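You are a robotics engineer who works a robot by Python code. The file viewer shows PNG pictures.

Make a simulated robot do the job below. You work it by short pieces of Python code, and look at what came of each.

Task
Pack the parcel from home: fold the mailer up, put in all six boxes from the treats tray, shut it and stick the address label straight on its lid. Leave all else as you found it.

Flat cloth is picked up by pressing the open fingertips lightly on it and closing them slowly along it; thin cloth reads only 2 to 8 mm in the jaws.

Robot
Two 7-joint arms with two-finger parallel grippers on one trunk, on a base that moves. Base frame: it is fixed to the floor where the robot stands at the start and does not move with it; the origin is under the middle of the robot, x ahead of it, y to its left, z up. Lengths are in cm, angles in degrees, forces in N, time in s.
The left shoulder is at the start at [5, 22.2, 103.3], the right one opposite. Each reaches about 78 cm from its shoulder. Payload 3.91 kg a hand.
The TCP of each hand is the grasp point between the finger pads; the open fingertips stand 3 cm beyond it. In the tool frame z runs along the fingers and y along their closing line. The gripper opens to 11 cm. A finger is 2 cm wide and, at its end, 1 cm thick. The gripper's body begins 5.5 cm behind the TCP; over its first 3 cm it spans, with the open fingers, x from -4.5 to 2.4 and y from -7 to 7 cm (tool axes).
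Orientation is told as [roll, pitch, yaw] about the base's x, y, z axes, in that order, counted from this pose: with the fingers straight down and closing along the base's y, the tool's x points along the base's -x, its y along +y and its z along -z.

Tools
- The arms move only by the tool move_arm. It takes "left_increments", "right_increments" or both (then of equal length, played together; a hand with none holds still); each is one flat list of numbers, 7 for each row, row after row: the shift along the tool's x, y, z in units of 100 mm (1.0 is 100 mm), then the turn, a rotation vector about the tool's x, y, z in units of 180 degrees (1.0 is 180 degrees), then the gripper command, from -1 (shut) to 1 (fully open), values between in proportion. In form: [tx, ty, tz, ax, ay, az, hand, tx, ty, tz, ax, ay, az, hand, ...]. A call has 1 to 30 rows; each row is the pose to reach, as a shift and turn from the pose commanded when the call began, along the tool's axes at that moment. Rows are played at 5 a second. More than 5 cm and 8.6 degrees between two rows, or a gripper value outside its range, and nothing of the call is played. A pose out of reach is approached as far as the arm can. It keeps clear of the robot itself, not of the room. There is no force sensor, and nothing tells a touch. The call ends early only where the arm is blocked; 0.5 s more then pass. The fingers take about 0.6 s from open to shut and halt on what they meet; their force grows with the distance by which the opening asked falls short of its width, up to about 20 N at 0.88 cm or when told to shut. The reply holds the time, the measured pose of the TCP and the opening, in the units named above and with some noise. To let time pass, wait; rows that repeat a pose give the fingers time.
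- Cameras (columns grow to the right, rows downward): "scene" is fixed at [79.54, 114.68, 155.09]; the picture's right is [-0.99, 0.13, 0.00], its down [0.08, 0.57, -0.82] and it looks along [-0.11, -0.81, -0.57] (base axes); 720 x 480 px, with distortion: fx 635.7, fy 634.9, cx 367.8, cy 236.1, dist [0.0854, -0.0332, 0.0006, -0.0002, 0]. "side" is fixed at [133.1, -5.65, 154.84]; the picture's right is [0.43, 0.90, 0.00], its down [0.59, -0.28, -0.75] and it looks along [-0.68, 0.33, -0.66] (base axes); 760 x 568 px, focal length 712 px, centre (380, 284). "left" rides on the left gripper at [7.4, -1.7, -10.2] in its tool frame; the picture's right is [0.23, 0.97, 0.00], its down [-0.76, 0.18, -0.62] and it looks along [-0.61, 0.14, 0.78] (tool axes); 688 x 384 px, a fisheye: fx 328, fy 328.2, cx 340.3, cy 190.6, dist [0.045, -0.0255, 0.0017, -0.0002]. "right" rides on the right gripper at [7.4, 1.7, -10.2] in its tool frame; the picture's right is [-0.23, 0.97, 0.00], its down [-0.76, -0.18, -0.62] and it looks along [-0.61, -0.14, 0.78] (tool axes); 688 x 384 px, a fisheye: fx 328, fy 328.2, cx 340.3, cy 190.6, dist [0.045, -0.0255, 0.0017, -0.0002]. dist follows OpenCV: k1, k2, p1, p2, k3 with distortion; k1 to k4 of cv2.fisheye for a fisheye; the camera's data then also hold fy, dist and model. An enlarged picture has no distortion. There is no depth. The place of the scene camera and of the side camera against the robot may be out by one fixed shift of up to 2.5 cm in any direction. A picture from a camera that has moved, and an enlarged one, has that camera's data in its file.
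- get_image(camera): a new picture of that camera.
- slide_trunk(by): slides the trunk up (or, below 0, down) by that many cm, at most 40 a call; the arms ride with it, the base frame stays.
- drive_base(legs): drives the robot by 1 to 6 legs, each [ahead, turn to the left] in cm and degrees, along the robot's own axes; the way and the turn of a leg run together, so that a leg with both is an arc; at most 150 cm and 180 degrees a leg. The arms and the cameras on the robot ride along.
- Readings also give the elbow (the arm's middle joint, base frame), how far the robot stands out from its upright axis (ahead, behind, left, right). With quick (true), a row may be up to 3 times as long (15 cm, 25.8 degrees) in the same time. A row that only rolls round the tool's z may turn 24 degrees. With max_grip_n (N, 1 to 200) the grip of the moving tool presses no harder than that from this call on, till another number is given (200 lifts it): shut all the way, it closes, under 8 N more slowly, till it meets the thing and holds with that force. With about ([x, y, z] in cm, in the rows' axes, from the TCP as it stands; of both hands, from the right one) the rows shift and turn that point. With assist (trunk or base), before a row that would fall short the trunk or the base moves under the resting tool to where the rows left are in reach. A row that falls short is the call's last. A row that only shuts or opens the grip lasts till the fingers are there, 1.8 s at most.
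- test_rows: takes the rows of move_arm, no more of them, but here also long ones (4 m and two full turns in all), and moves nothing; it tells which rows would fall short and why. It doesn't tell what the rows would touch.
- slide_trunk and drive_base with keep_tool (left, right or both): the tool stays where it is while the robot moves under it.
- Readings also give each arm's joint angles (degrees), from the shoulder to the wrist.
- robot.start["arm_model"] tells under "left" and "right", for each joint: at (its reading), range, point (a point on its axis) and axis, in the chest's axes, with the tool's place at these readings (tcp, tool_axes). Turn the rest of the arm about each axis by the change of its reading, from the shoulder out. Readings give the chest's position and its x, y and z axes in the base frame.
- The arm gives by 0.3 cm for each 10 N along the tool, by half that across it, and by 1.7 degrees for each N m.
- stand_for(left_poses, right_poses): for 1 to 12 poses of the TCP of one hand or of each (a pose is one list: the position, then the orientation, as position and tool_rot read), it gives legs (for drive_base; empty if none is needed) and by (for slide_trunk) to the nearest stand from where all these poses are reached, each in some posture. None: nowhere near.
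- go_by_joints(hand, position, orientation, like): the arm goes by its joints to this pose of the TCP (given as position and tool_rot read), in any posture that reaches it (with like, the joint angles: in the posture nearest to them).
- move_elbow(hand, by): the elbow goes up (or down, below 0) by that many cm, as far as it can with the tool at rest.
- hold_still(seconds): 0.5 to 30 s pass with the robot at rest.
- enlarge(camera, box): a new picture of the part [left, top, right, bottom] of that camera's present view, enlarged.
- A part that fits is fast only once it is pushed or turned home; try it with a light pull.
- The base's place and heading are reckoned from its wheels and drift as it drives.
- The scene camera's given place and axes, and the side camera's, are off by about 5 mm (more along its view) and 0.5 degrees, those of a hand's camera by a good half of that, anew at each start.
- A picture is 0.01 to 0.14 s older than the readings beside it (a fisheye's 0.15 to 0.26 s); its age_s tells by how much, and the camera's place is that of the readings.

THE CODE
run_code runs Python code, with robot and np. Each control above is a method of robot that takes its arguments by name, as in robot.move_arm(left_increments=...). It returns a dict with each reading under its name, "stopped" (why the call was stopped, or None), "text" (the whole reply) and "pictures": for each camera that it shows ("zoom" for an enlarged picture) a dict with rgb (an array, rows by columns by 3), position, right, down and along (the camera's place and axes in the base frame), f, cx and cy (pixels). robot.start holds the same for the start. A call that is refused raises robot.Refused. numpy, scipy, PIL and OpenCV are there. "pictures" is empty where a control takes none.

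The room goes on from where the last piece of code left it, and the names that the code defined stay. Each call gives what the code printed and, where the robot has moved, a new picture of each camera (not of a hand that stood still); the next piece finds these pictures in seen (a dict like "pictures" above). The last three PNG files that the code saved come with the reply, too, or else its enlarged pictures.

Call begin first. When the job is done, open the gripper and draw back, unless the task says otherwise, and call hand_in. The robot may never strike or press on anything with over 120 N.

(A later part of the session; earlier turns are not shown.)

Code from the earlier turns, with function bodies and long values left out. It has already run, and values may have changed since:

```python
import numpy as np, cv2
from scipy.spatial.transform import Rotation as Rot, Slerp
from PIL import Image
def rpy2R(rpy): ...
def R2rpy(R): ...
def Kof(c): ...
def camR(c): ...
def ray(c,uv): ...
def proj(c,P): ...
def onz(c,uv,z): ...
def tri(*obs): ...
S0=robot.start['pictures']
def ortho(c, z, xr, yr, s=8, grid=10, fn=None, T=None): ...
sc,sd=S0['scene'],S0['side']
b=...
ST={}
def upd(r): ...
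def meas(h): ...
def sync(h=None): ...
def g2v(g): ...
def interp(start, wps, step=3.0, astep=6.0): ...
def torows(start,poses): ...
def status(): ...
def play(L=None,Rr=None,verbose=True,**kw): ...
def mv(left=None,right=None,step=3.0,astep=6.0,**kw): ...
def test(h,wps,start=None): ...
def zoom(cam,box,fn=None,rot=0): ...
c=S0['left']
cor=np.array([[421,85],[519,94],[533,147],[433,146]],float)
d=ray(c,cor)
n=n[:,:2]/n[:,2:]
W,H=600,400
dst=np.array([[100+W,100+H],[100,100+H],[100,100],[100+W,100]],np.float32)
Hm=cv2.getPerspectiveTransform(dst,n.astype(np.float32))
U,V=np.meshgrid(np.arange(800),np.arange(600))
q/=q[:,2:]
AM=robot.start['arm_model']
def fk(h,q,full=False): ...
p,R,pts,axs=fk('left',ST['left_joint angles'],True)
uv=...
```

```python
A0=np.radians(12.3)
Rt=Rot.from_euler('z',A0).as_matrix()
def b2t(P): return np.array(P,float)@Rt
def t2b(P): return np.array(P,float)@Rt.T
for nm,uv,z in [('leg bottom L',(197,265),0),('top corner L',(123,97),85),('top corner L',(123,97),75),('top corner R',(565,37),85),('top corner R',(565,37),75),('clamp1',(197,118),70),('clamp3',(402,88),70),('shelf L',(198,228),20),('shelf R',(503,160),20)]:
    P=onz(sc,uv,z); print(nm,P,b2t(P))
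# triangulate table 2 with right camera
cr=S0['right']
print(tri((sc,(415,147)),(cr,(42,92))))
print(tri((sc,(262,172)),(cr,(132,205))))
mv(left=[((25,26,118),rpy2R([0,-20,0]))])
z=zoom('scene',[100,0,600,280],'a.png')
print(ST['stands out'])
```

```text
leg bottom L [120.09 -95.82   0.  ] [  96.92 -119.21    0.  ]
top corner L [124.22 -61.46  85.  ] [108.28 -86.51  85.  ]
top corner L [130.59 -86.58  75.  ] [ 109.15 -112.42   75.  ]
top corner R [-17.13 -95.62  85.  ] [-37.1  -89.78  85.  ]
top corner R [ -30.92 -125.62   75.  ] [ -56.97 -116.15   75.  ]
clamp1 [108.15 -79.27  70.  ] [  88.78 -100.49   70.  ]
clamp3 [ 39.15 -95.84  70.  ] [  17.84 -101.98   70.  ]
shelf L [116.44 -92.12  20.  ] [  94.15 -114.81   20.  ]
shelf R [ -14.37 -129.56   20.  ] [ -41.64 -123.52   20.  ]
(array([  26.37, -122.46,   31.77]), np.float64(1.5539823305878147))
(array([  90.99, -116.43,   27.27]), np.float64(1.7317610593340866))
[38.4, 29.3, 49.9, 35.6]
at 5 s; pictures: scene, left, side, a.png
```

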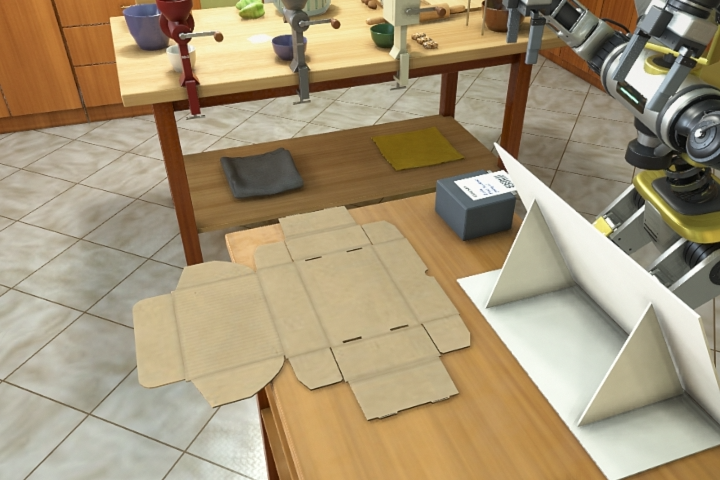

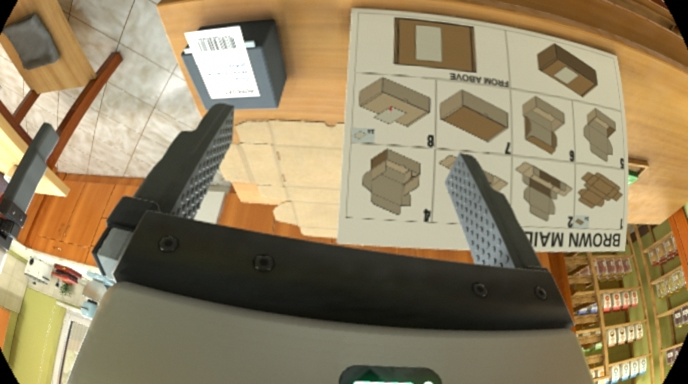

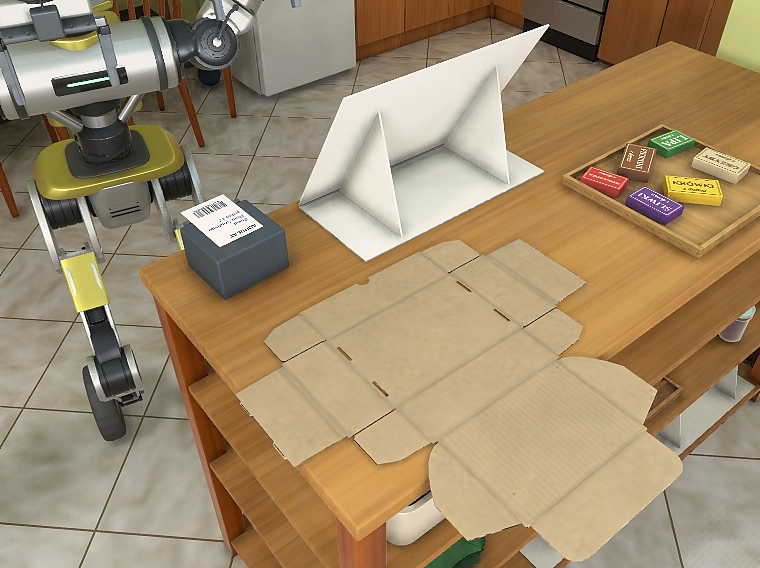

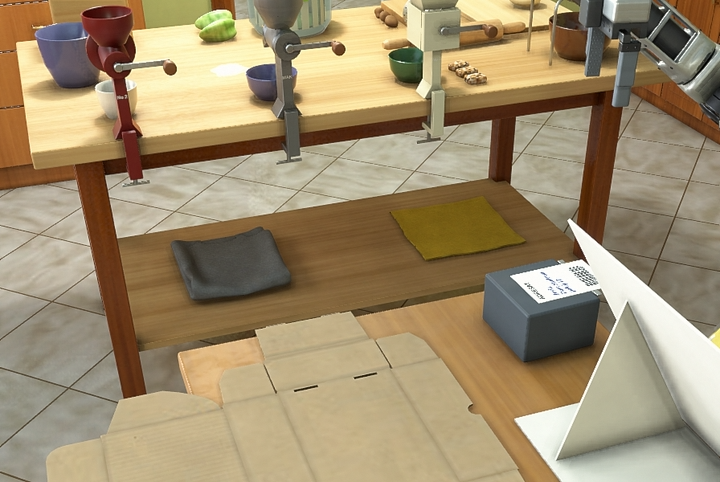

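```python
import time
z=zoom('left',[385,5,490,80],'a.png',180)
test('right',[((50,0,122),rpy2R([0,-25,35]))])
mv(right=[((50,0,122),rpy2R([0,-25,35]))])
status()
```

```text
every row is in reach
left p [ 25.03  26.02 117.97] rpy [ -0.1 -20.    0.2] open 11.02 err [ 0.03  0.02 -0.03] J [23.2, 135.2, 30.1, 113.6, -35.7, 94.8, -142.2] elb [-2.06, 42.63, 123.9]
right p [ 49.96  -0.14 122.  ] rpy [ -0.1 -24.7  35.2] open 11.02 err [-0.04 -0.14  0.  ] J [131.2, 4.0, -85.5, 45.7, -69.0, 98.3, -166.0] elb [27.54, -22.2, 123.27]
base [0.04, -0.07, -0.1] chest [-0.07, -0.07, 103.38] t 7.5
at 7 s; pictures: scene, right, side, a.png
```

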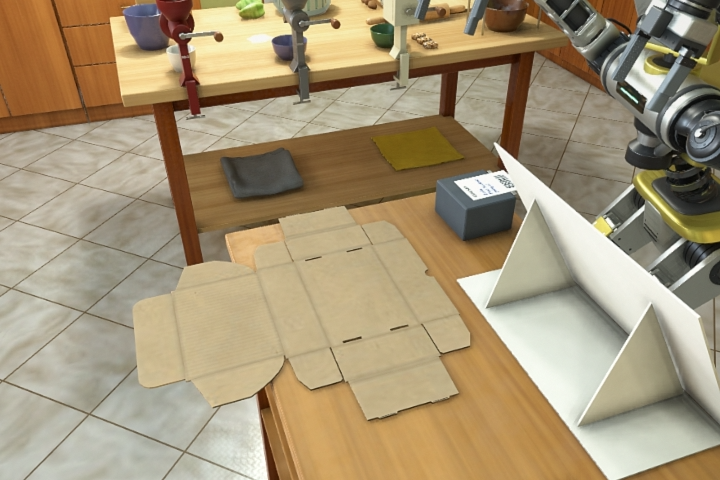

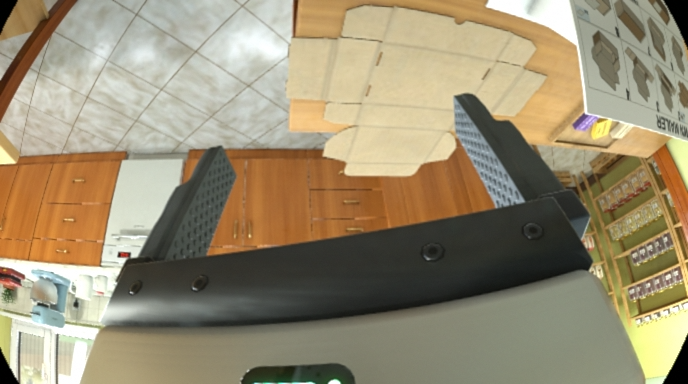

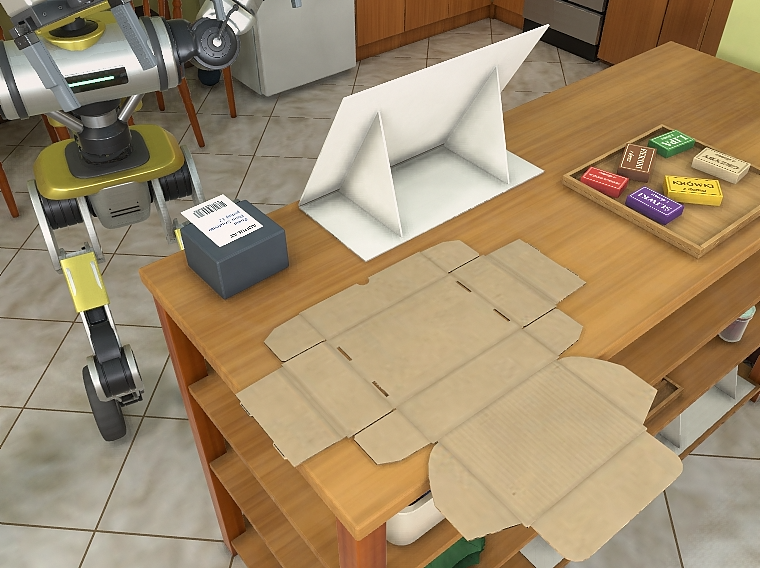

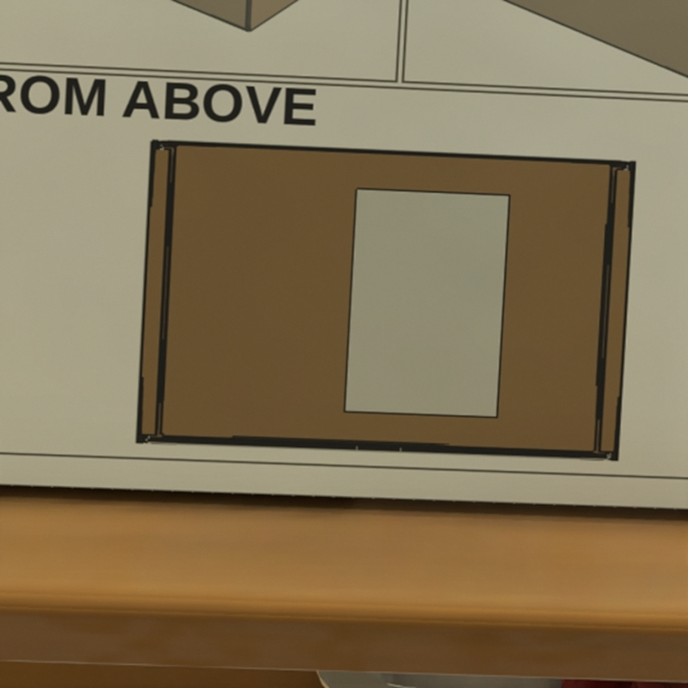

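```python
mv(right=[((32,-10,120),rpy2R([0,-15,0]))])
def drive(legs,**kw):
    r=upd(robot.drive_base(legs=legs,**kw)); sync()
    print('stopped',r['stopped'],'base',ST['robot x, y, heading'],'out',ST['stands out'])
    return r
r=drive([[0,-52],[55,0]])
print(b2t(list(ST['robot x, y, heading'][:2])+[0]))
status()
```

```text
stopped None base [34.06, -43.23, -51.4] out [34.8, 29.3, 50.0, 41.1]
[ 24.07 -49.49   0.  ]
left p [ 69.93 -46.51 117.92] rpy [ -0.1 -20.1 -51.3] open 11.02 err [0. 0. 0.] J [23.2, 135.1, 30.1, 113.8, -35.7, 94.8, -142.1] elb [66.15, -15.19, 124.07]
right p [ 45.92 -74.58 120.22] rpy [  0.2 -15.  -51.3] open 11.02 err [0. 0. 0.] J [148.2, 29.6, -90.5, 93.1, -49.9, 107.1, -110.4] elb [18.44, -80.11, 126.15]
base [34.06, -43.23, -51.4] chest [34.05, -43.27, 103.34] t 14.8
at 15 s; pictures: scene, right, left, side
```

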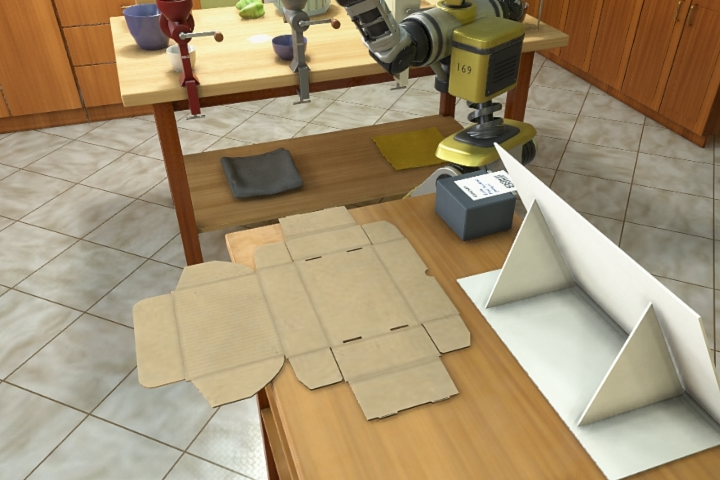

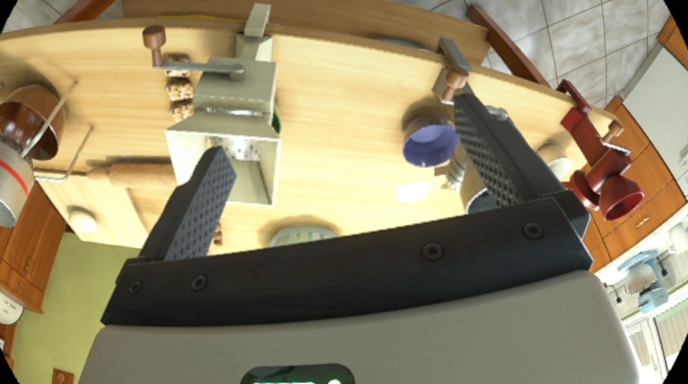

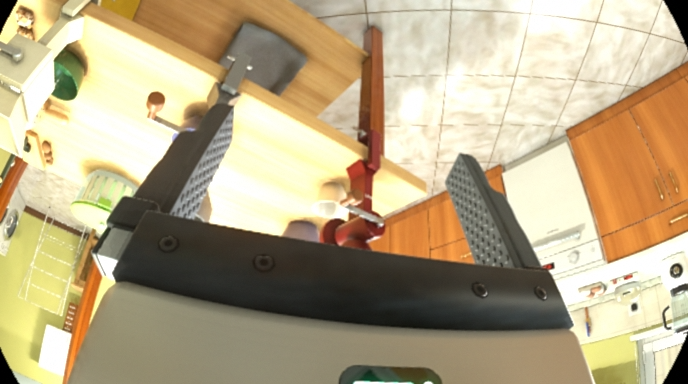

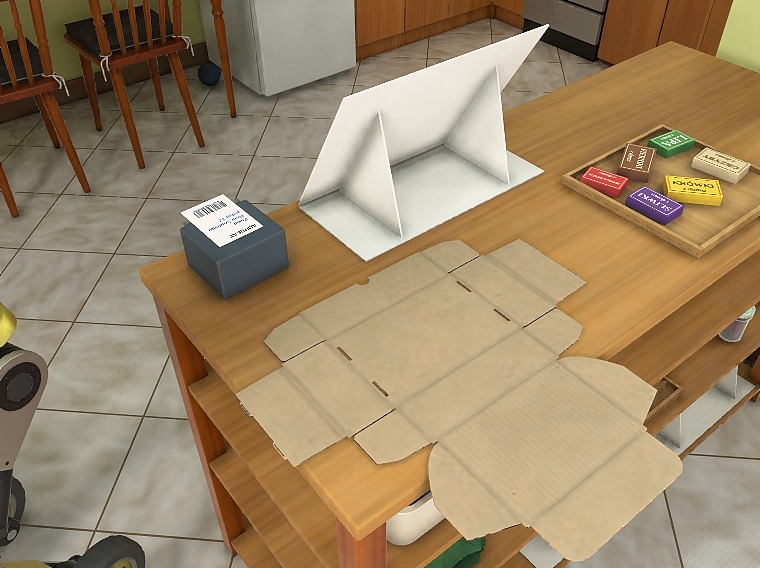

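```python
cl,cr=seen['left'],seen['right']
for nm,o in {'grey crank':((cl,(156,101)),(cr,(455,78)),(sc,(333,24))),'red crank':((cr,(615,127)),(sc,(217,37))),'cream crank':((cr,(154,37)),(sc,(441,12))),'red cup':((cr,(622,198)),(cl,(336,232))),'red clamp':((cl,(361,133)),(sc,(197,117)))}.items():
    X,e=tri(*o); print(nm,X,e,b2t(X))
```

```text
grey crank [ 64.63 -77.43  97.28] 1.424357102758415 [ 46.65 -89.42  97.28]
red crank [ 97.21 -69.64  97.51] 0.6733252935486058 [ 80.14 -88.75  97.51]
cream crank [ 30.65 -84.77  98.31] 0.9006722118364419 [ 11.89 -89.36  98.31]
red cup [101.75 -75.17 103.4 ] 2.748050120264614 [ 83.4  -95.12 103.4 ]
red clamp [107.6  -75.34  72.16] 0.12300895765083708 [ 89.08 -96.53  72.16]
at 15 s; pictures: none, as the robot has not moved
```

```python
def trunk(by,**kw):
    r=upd(robot.slide_trunk(by=by,**kw)); sync(); print('stopped',r['stopped'],'chest',ST['chest position'],ST['trunk travel left (down, up)']); return r
trunk(14)
r=drive([[0,69]])
print(b2t(list(ST['robot x, y, heading'][:2])+[0]))
r=drive([[52,0]])
print(b2t(list(ST['robot x, y, heading'][:2])+[0]))
```

```text
stopped None chest [33.97, -43.32, 117.13] [-41.5, 6.7]
stopped None base [33.93, -43.06, 17.4] out [34.8, 29.3, 50.0, 41.0]
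[ 23.98 -49.3    0.  ]
stopped None base [83.54, -27.99, 17.2] out [34.8, 29.3, 50.0, 41.0]
[ 75.66 -45.14   0.  ]
at 24 s; pictures: scene, right, left, side
```

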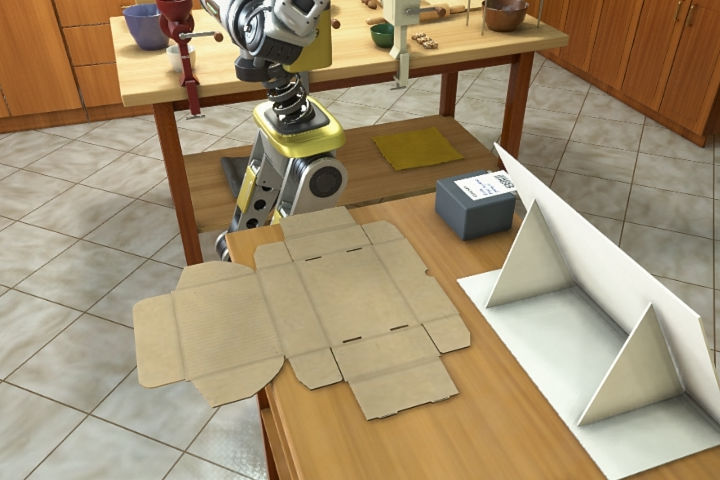

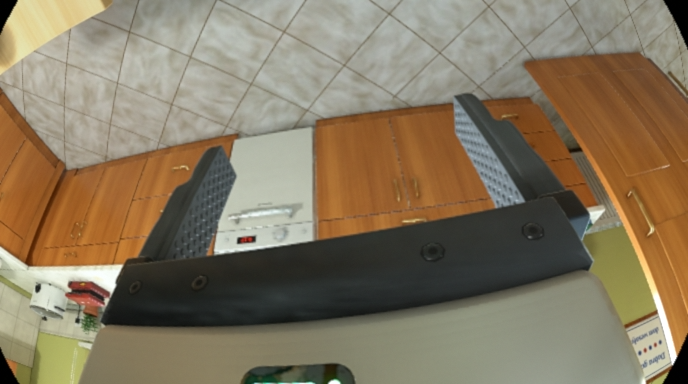

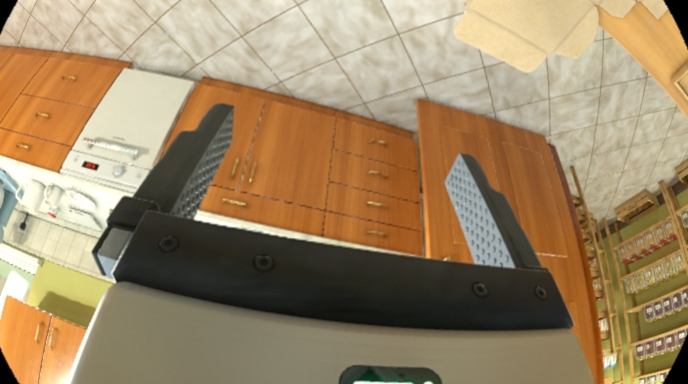

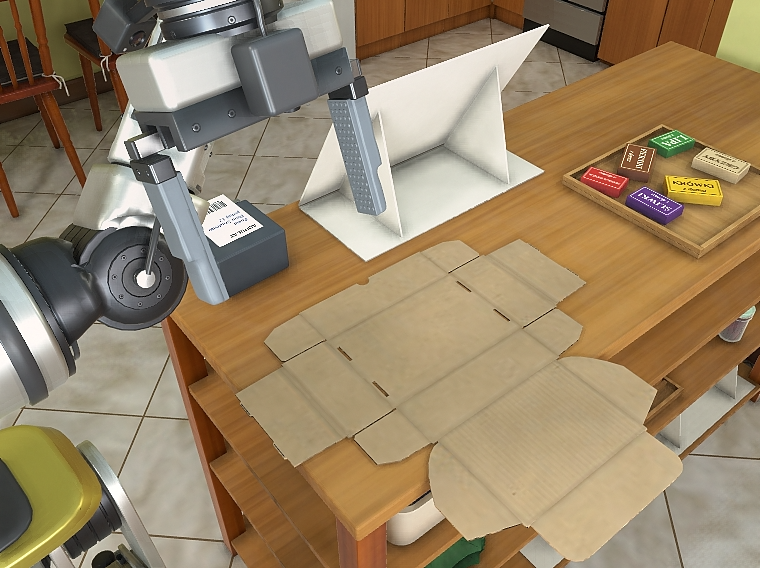

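```python
z=zoom('scene',[190,80,390,280],'a.png')
r=drive([[0,85.1]])
print(b2t(list(ST['robot x, y, heading'][:2])+[0]))
z=zoom('scene',[170,0,470,260],'b.png')
status()
```

```text
stopped None base [83.57, -27.83, 100.2] out [34.8, 29.3, 50.0, 41.0]
[ 75.72 -44.99   0.  ]
left p [ 53.43  -8.13 131.9 ] rpy [ -0.1 -20.  100.8] open 11.02 err [0. 0. 0.] J [23.0, 135.1, 30.4, 113.5, -35.7, 95.0, -142.1] elb [41.93, -37.93, 137.91]
right p [ 87.55   5.47 134.06] rpy [  0.2 -14.9 100.8] open 11.02 err [0. 0. 0.] J [148.2, 29.3, -90.3, 92.7, -49.9, 107.4, -110.4] elb [114.19, -2.61, 140.29]
base [83.57, -27.83, 100.2] chest [83.58, -27.92, 116.95] t 27.5
at 28 s; pictures: scene, right, left, side, a.png, b.png
```

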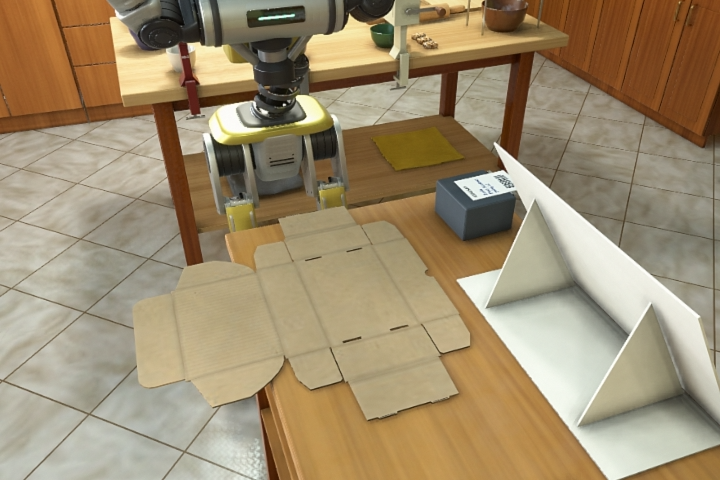

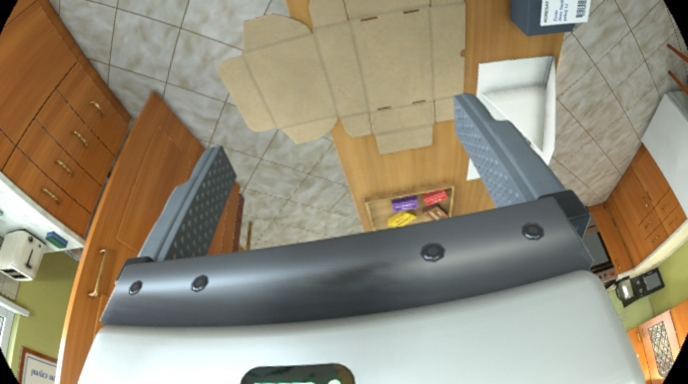

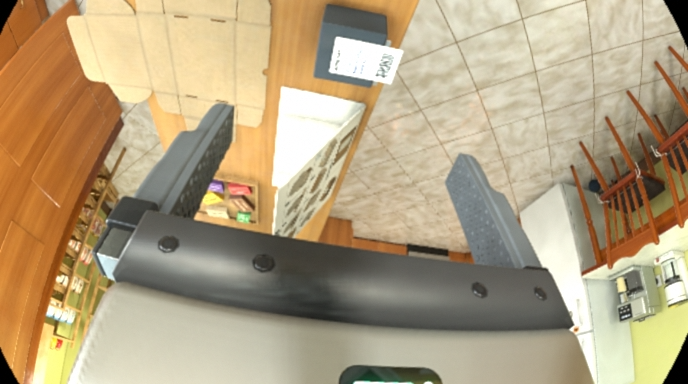

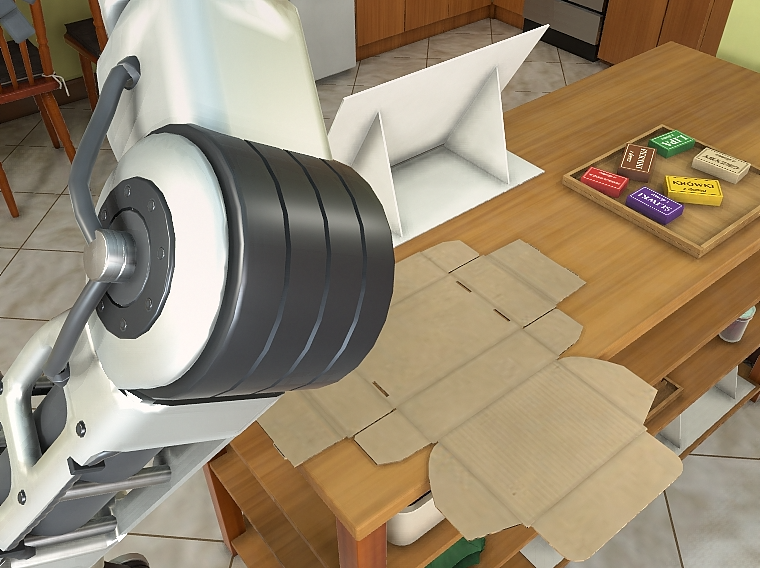

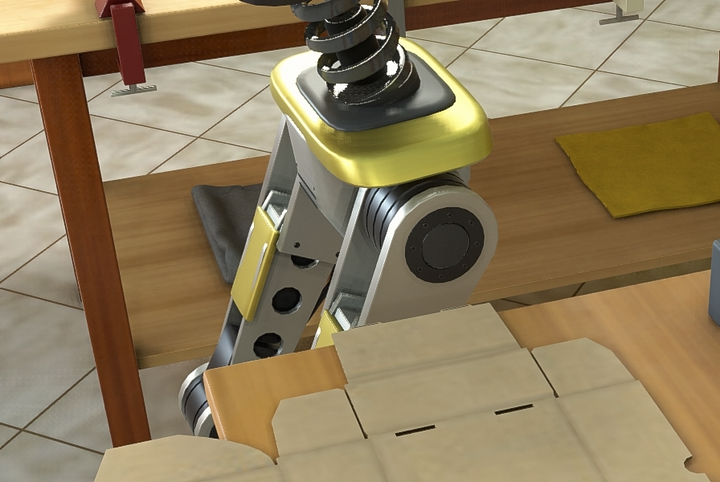

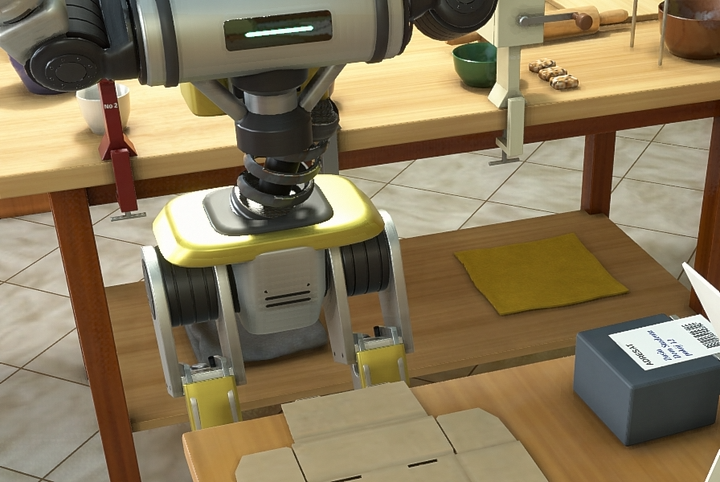

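```python
from scipy.optimize import least_squares
def chestT():
    return np.array(ST['chest position'],float), np.array(ST['chest axes'],float).T
def ik(h,p,R,q0,wq=0.02,chest=None):
    c,C=chest if chest is not None else chestT()
    pc=C.T@(np.array(p,float)-c); Rc=C.T@R
    rg=np.array(AM[h]['range'],float); q0=np.clip(np.array(q0,float),rg[:,0]+1,rg[:,1]-1)
    def f(q):
        pp,RR=fk(h,q); return np.r_[pp-pc,Rot.from_matrix(RR@Rc.T).as_rotvec()*20,(q-q0)*wq*0.1]
    s=least_squares(f,q0,bounds=(rg[:,0],rg[:,1]))
    pts=fk(h,s.x,True)[2]@C.T+c
    return s.x,np.linalg.norm(s.fun[:6]),pts
def rob(p,rpy):
    # robot-relative pose -> base frame
    x,y,hd=ST['robot x, y, heading']; Rz=Rot.from_euler('z',hd,degrees=True).as_matrix()
    return Rz@np.array(p,float)+[x,y,0], Rz@rpy2R(rpy)
for h,s in(('left',1),('right',-1)):
    for pos in [(20,22*s,108),(25,22*s,112),(35,18*s,105),(50,10*s,88)]:
        p,R=rob(pos,[0,0,0])
        for q0 in ([20,50,-20,90,40,-80,0],):
            q,e,pts=ik(h,p,R,q0); print(h,pos,q,round(e,2),pts[3])
```

```text
left (20, 22, 108) [  78.56   60.52  -44.51  144.    122.39 -115.     89.11] 2.87 [ 33.12 -16.17 115.2 ]
left (25, 22, 112) [  88.88   60.06  -50.48  138.17  120.35 -115.     84.39] 0.0 [ 33.24 -15.77 117.91]
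left (35, 18, 105) [  73.37   45.67  -55.47  123.26   92.41 -115.     74.19] 0.0 [ 37.09  -9.79 111.75]
left (50, 10, 88) [  45.6     6.59  -34.75   78.36   30.93 -112.95   34.84] 0.0 [54.46 -5.53 97.35]
right (20, -22, 108) [  78.47   61.62  -44.1   144.    123.08 -115.     89.1 ] 3.1 [126.76   0.86 115.28]
right (25, -22, 112) [  88.72   61.21  -49.9   138.76  120.93 -115.     84.75] 0.0 [126.52   1.17 117.88]
right (35, -18, 105) [  72.97   46.81  -54.93  124.01   92.74 -115.     74.63] 0.0 [120.87   5.46 111.73]
right (50, -10, 88) [  45.08    7.56  -34.29   79.45   31.19 -113.3    35.27] 0.0 [103.18   3.38  97.18]
at 28 s; pictures: none, as the robot has not moved
```

```python
def goj(h,p,R,like=None):
    kw={} if like is None else {'like':[float(x) for x in like]}
    r=upd(robot.go_by_joints(hand=h,position=[float(x) for x in p],orientation=[float(x) for x in R2rpy(R)],**kw)); sync(h)
    print('stopped',r['stopped']); return r
for h,s in(('right',-1),('left',1)):
    p,R=rob((22,20*s,112),[0,10,0])
    q,e,pts=ik(h,p,R,[90,80,-40,125,130,-100,90]); print(q,e,pts[3])
    goj(h,p,R,q)
status(); print(ST['stands out'])
```

```text
[  91.38   56.83  -54.11  138.38  130.77 -112.88   92.66] 0.0004740863334939307 [124.87   2.81 118.54]
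stopped None
[  90.63   55.86  -54.96  138.36  129.16 -112.44   92.07] 0.00047755041185497854 [ 34.11 -13.76 118.84]
stopped None
left p [ 59.95  -9.68 112.06] rpy [  0.    9.8 100.2] open 11.02 err [0. 0. 0.] J [90.3, 55.7, -54.6, 138.6, 129.0, -112.7, 92.3] elb [33.97, -13.61, 118.93]
right p [ 99.29  -2.6  112.03] rpy [  0.3  10.1 100.5] open 11.02 err [-0.04  0.03  0.  ] J [88.7, 56.9, -52.5, 139.1, 129.6, -113.2, 92.6] elb [124.87, 2.78, 118.1]
base [83.57, -27.83, 100.2] chest [83.48, -27.95, 117.57] t 38.1
[30.7, 29.3, 52.7, 53.1]
at 38 s; pictures: scene, right, left, side
```

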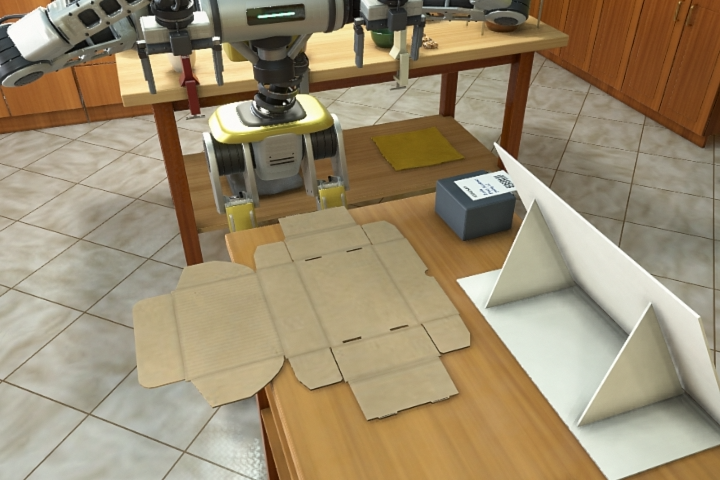

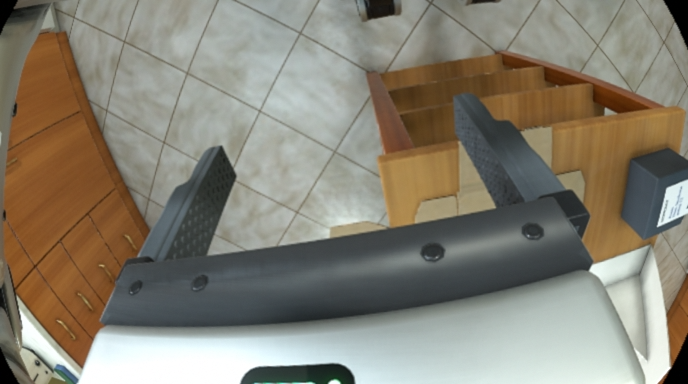

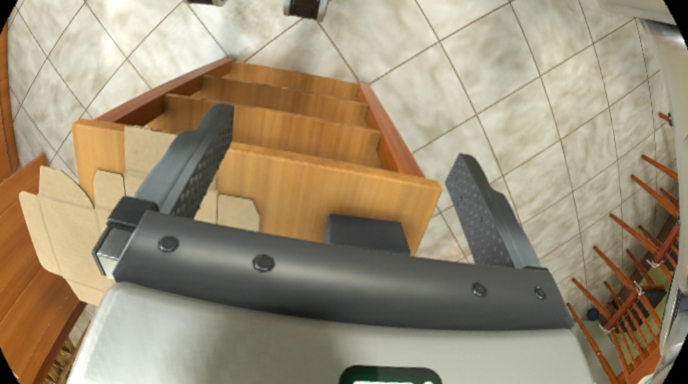

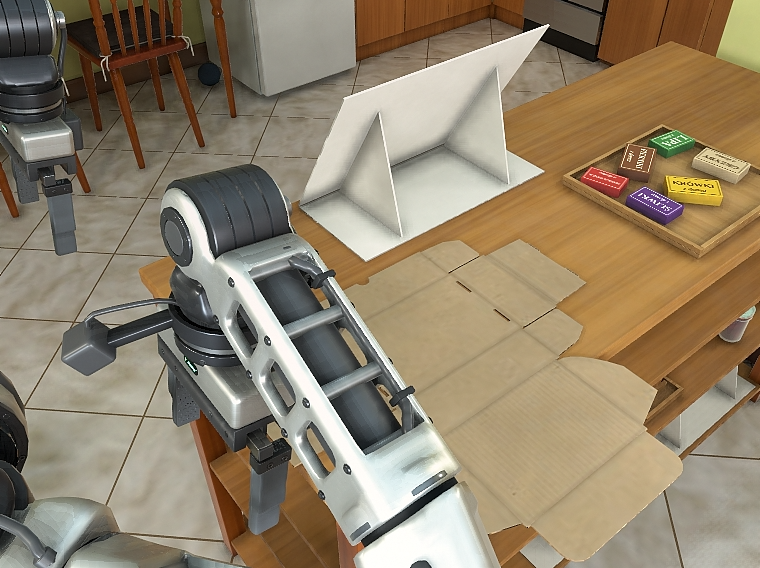

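```python
cl,cr=seen['left'],seen['right']
def b2r(P):
    x,y,hd=ST['robot x, y, heading']; Rz=Rot.from_euler('z',hd,degrees=True).as_matrix()
    return (np.array(P,float)-[x,y,0])@Rz
for nm,o in {'L knee':((cl,(303,16)),(cr,(483,1))),'R knee':((cl,(205,4)),(cr,(380,18))),'far corner':((cl,(74,123)),(cr,(380,157))),'near corner':((cl,(441,184)),(cr,(684,109))),'leg foot far':((cl,(231,58)),(cr,(369,72))),'leg foot near':((cl,(366,84)),(cr,(505,52))),'flap far':((cl,(125,125)),(cr,(458,141)))}.items():
    X,e=tri(*o); print(nm,X,round(e,2),'table',b2t(X),'robot',b2r(X))
```

```text
L knee [ 68.19 -14.68  45.71] 0.23 table [ 63.5  -28.87  45.71] robot [15.66 12.81 45.71]
R knee [92.18 -9.8  41.96] 0.07 table [ 87.97 -29.21  41.96] robot [ 16.22 -11.66  41.96]
far corner [95.4   9.65 81.61] 0.29 table [ 95.27 -10.9   81.61] robot [ 34.79 -18.28  81.61]
near corner [39.52 -1.43 83.27] 0.04 table [38.31 -9.82 83.27] robot [33.78 38.68 83.27]
leg foot far [92.87 10.54 -7.56] 0.2 table [92.99 -9.49 -7.56] robot [ 36.11 -15.95  -7.56]
leg foot near [40.36  0.14  0.25] 0.14 table [39.47 -8.47  0.25] robot [35.17 37.57  0.25]
flap far [84.93  6.68 82.69] 0.0 table [ 84.41 -11.57  82.69] robot [33.72 -7.45 82.69]
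at 38 s; pictures: none, as the robot has not moved
```

```python
r=drive([[0,2],[10,0]])
print(b2t(list(ST['robot x, y, heading'][:2])+[0]))
pl,Rl=rob((33,12,112),[0,-5,-12]); pr,Rr=rob((33,-16,112),[0,-5,12])
test('left',[(pl,Rl)]); test('right',[(pr,Rr)])
mv(left=[(pl,Rl)],right=[(pr,Rr)])
status()
```

```text
stopped stopped in leg 2: the robot was blocked (the scanner: something stands in the base's way); the commanded pose is now the measured one base [82.14, -22.78, 102.8] out [30.7, 29.3, 52.7, 53.1]
[ 75.4  -39.76   0.  ]
every row is in reach
every row is in reach
left p [ 63.16   6.75 112.04] rpy [ 0.2 -4.7 90.7] open 11.02 err [0.03 0.01 0.04] J [102.4, 40.8, -74.0, 124.5, 107.2, -103.0, 75.0] elb [36.8, -3.64, 123.04]
right p [ 90.34  13.   111.78] rpy [  0.   -4.7 114.7] open 11.02 err [-0.09  0.06 -0.22] J [102.5, 48.1, -74.4, 126.2, 107.5, -102.9, 68.9] elb [118.73, 12.23, 122.79]
base [82.14, -22.78, 102.8] chest [82.34, -22.45, 117.6] t 43.7
at 44 s; pictures: scene, right, left, side
```

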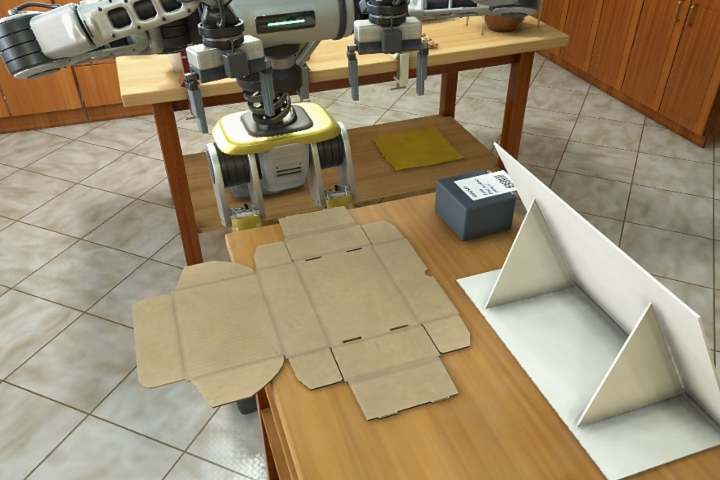

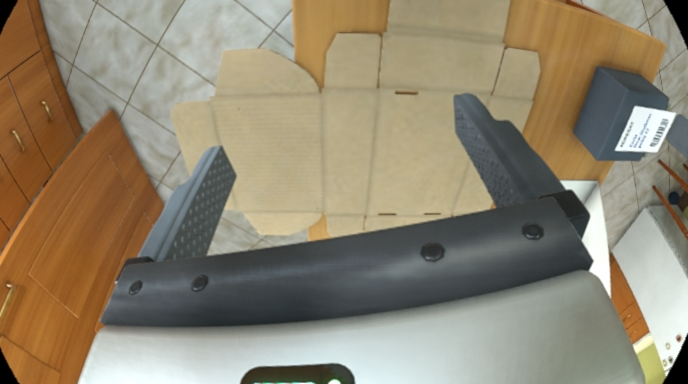

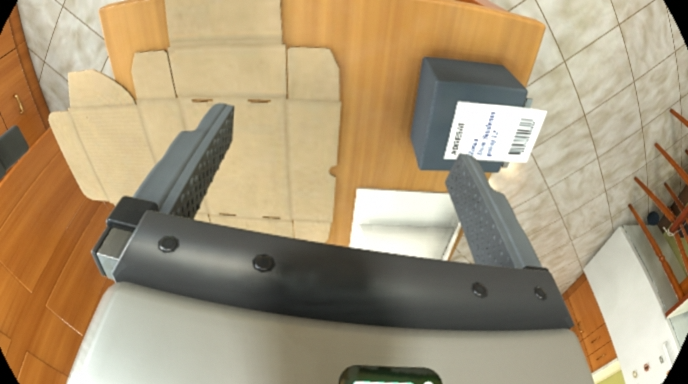

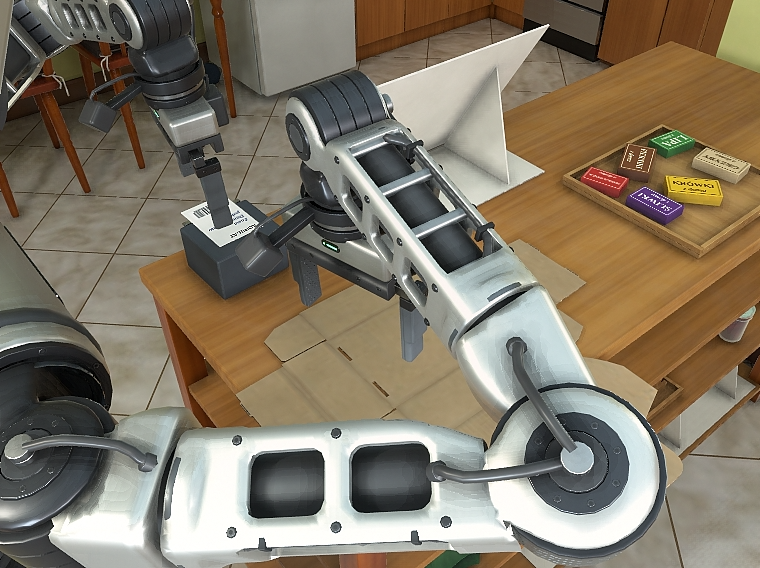

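```python
def hold(s=0.5): return upd(robot.hold_still(seconds=s))
def snap(cam):
    r=robot.get_image(camera=cam); 
    return r['pictures'][cam]
def zoomat(cam,P,half=100,fn=None,rot=0,c=None):
    c=c or snap(cam); u,v=proj(c,P); H,W=c['rgb'].shape[:2]
    hw=half; hh=half*(1 if cam in('left','right') else H/W)
    hw=min(hw,W/2); hh=min(hh,H/2)
    u=np.clip(u,hw,W-hw); v=np.clip(v,hh,H-hh)
    return zoom(cam,[u-hw,v-hh,u+hw,v+hh],fn,rot)
MC=np.array([71.8,30.5,84.])
views=[]
def takeview(h):
    hold(0.6); c=snap(h); z=zoomat(h,MC,95,c=c); views.append((h,meas(h),c,z)); return z
pl,Rl=rob((35,8,110),[0,-15,-5]); pr,Rr=rob((30,-22,114),[0,-15,20])
mv(left=[(pl,Rl)],right=[(pr,Rr)])
Image.fromarray(takeview('left')['rgb']).save('a.png')
Image.fromarray(takeview('right')['rgb']).save('b.png')
print({k:v for k,v in views[0][3].items() if k!='rgb'})
status()
```

```text
{'position': array([ 69.67,   0.3 , 118.03]), 'right': array([-0.94, -0.34, -0.05]), 'down': array([-0.25,  0.55,  0.8 ]), 'along': array([-0.25,  0.76, -0.6 ]), 'f': 983.3, 'cx': 636.0, 'cy': 647.4, 'age_s': 0.186}
left p [ 66.58   9.56 110.1 ] rpy [  0.3 -14.8  97.5] open 11.02 err [-0.   -0.02  0.1 ] J [102.0, 33.7, -78.1, 125.9, 94.2, -98.7, 87.5] elb [39.41, -1.13, 123.63]
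right p [ 96.81  11.3  113.85] rpy [  0.1 -15.1 122.7] open 11.02 err [-0.14 -0.05 -0.15] J [103.2, 67.2, -65.4, 137.6, 109.4, -101.1, 53.7] elb [126.43, 5.32, 121.47]
base [82.14, -22.78, 102.8] chest [82.35, -22.45, 117.6] t 46.1
at 46 s; pictures: scene, right, left, side, a.png, b.png
```

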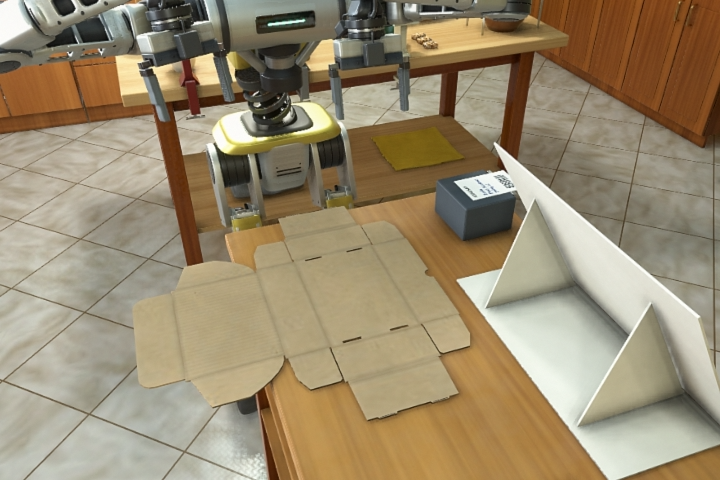

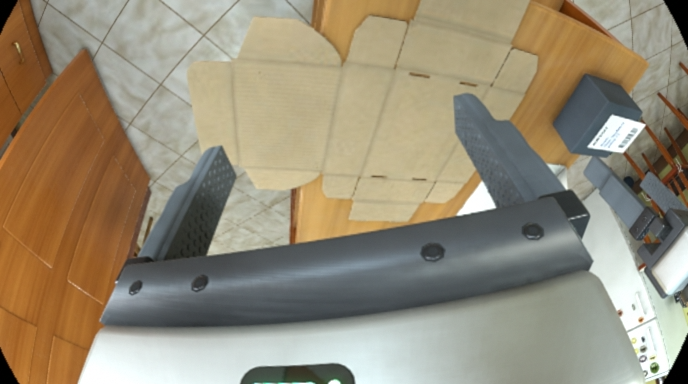

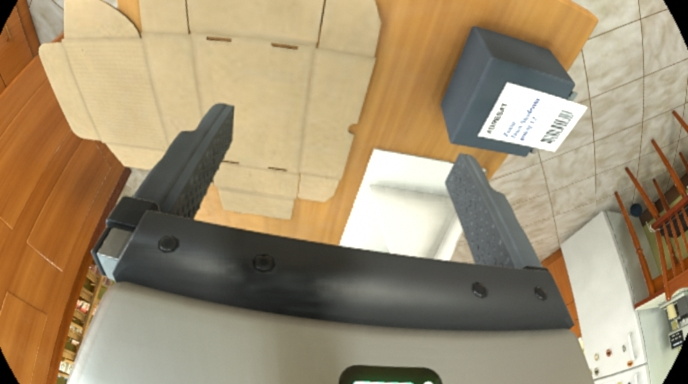

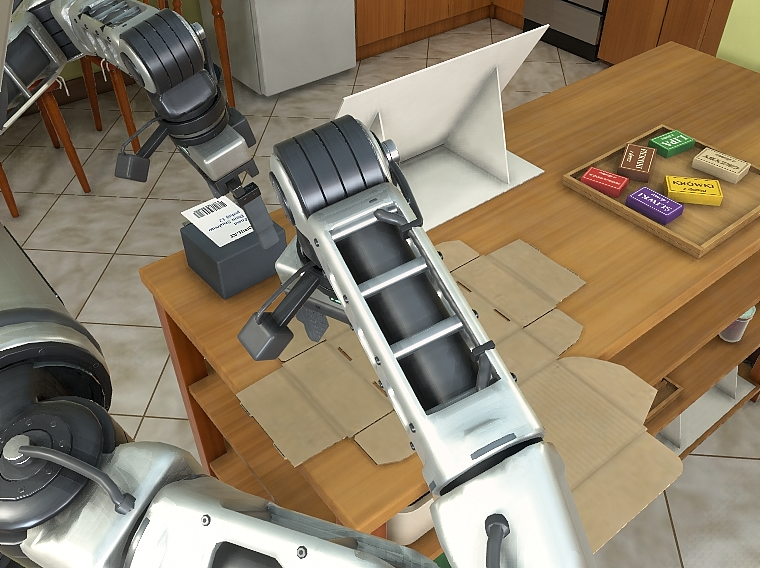

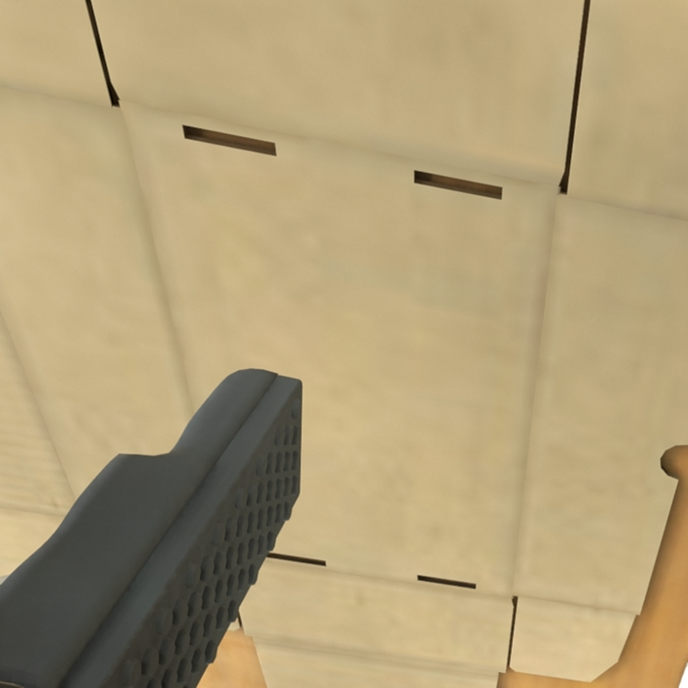

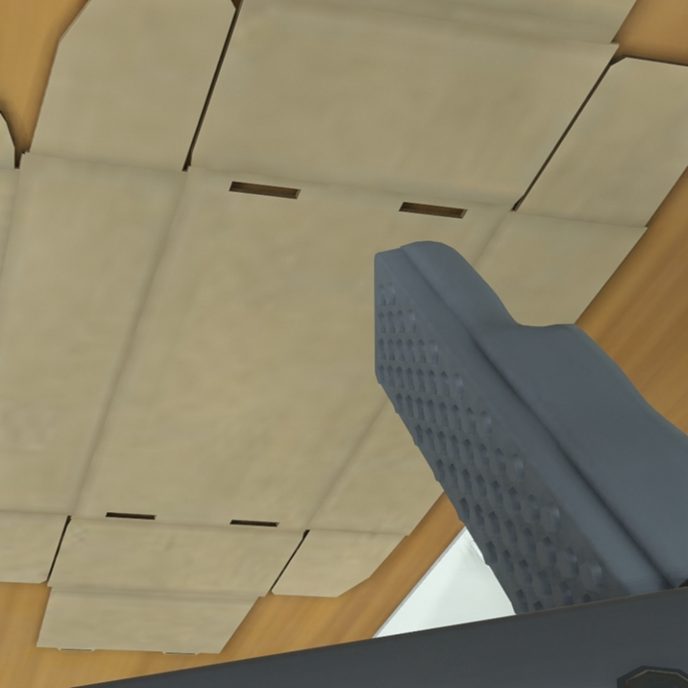

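```python
def slotdet(z,P,rad=None):
    # centroid of dark blob nearest to the projection of P
    g=z['rgb'].astype(np.float32)[...,1]+z['rgb'].astype(np.float32)[...,2]
    bg=cv2.medianBlur((g/2).astype(np.uint8),41).astype(np.float32)*2
    m=((g/np.maximum(bg,1))<0.72).astype(np.uint8)
    n,lab,st,cen=cv2.connectedComponentsWithStats(m)
    uv=proj(z,P); dist=np.linalg.norm(np.array(P)-z['position']); sc_=z['f']/dist
    best=None
    for i in range(1,n):
        L=max(st[i,2],st[i,3])/sc_
        if 1.0<L<4.0 and st[i,4]>15:
            d=np.linalg.norm(cen[i]-uv)/sc_
            if d<2.2 and(best is None or d<best[0]): best=(d,cen[i],L,st[i,4]/sc_**2)
    return best
SL0=np.array([[69.79,18.54,84.2],[77.69,20.3,84.2],[65.05,40.44,84.2],[72.91,42.07,84.2]])
for (pl,rl),(pr,rr) in [(((38,2,104),[0,-22,5]),((30,-28,114),[0,-20,50])),
                        (((30,20,106),[0,-25,-35]),((42,-4,112),[0,-8,0])),
                        (((25,22,114),[0,-30,-20]),((38,-2,102),[0,-25,-10]))]:
    a,b=rob(pl,rl),rob(pr,rr)
    mv(left=[a],right=[b])
    takeview('left'); takeview('right')
for h,m,c,z in views:
    print(h,[None if (b:=slotdet(z,P)) is None else (b[1].round(1),round(b[2],1)) for P in SL0])
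Image.fromarray(np.vstack([np.hstack([cv2.resize(v[3]['rgb'],(344,344)) for v in views[i::2]]) for i in (0,1)])).save('a.png')
```

```text
STOP None | clock: 50.4
left_position: [62.1, 6.53, 105.28]
left_tool_rot: [-0.3, -23.7, 82.9]
left_opening: 11.02
left_joint angles: [99.2, 53.3, -84.0, 143.7, 81.6, -85.6, 71.7]
left_elbow: [33.44, -8.8, 120.72]
left hand out of reach, approached as far as the arm can: row 5 (row 5: joint 4 at its end (1 is at the shoulder); short by 2.0 cm and 4.0 degrees)
right_position: [88.32, 16.3, 112.83]
right_tool_rot: [1.3, -12.9, 124.6]
right_opening: 11.02
right_joint angles: [103.1, 47.4, -74.1, 122.6, 101.6, -97.9, 55.2]
right_elbow: [118.22, 12.61, 122.96]
left joints allow a turn about the tool's z of: [2
left wanted [ 55.99   2.04 106.  ] got [ 62.1    6.53 105.28]
right wanted [ 76.74  19.06 112.  ] got [ 88.32  16.3  112.83]
Traceback (most recent call last):
  File "code21", line 21, in <module>
    mv(left=[a],right=[b])
    ~~^^^^^^^^^^^^^^^^^^^^
  File "code4", line 61, in mv
    return play(L,Rr,**kw)
  File "code4", line 56, in play
    raise RuntimeError('move stopped')
RuntimeError: move stopped
at 50 s; pictures: scene, right, left, side, 059_zoom.png, 062_zoom.png
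```

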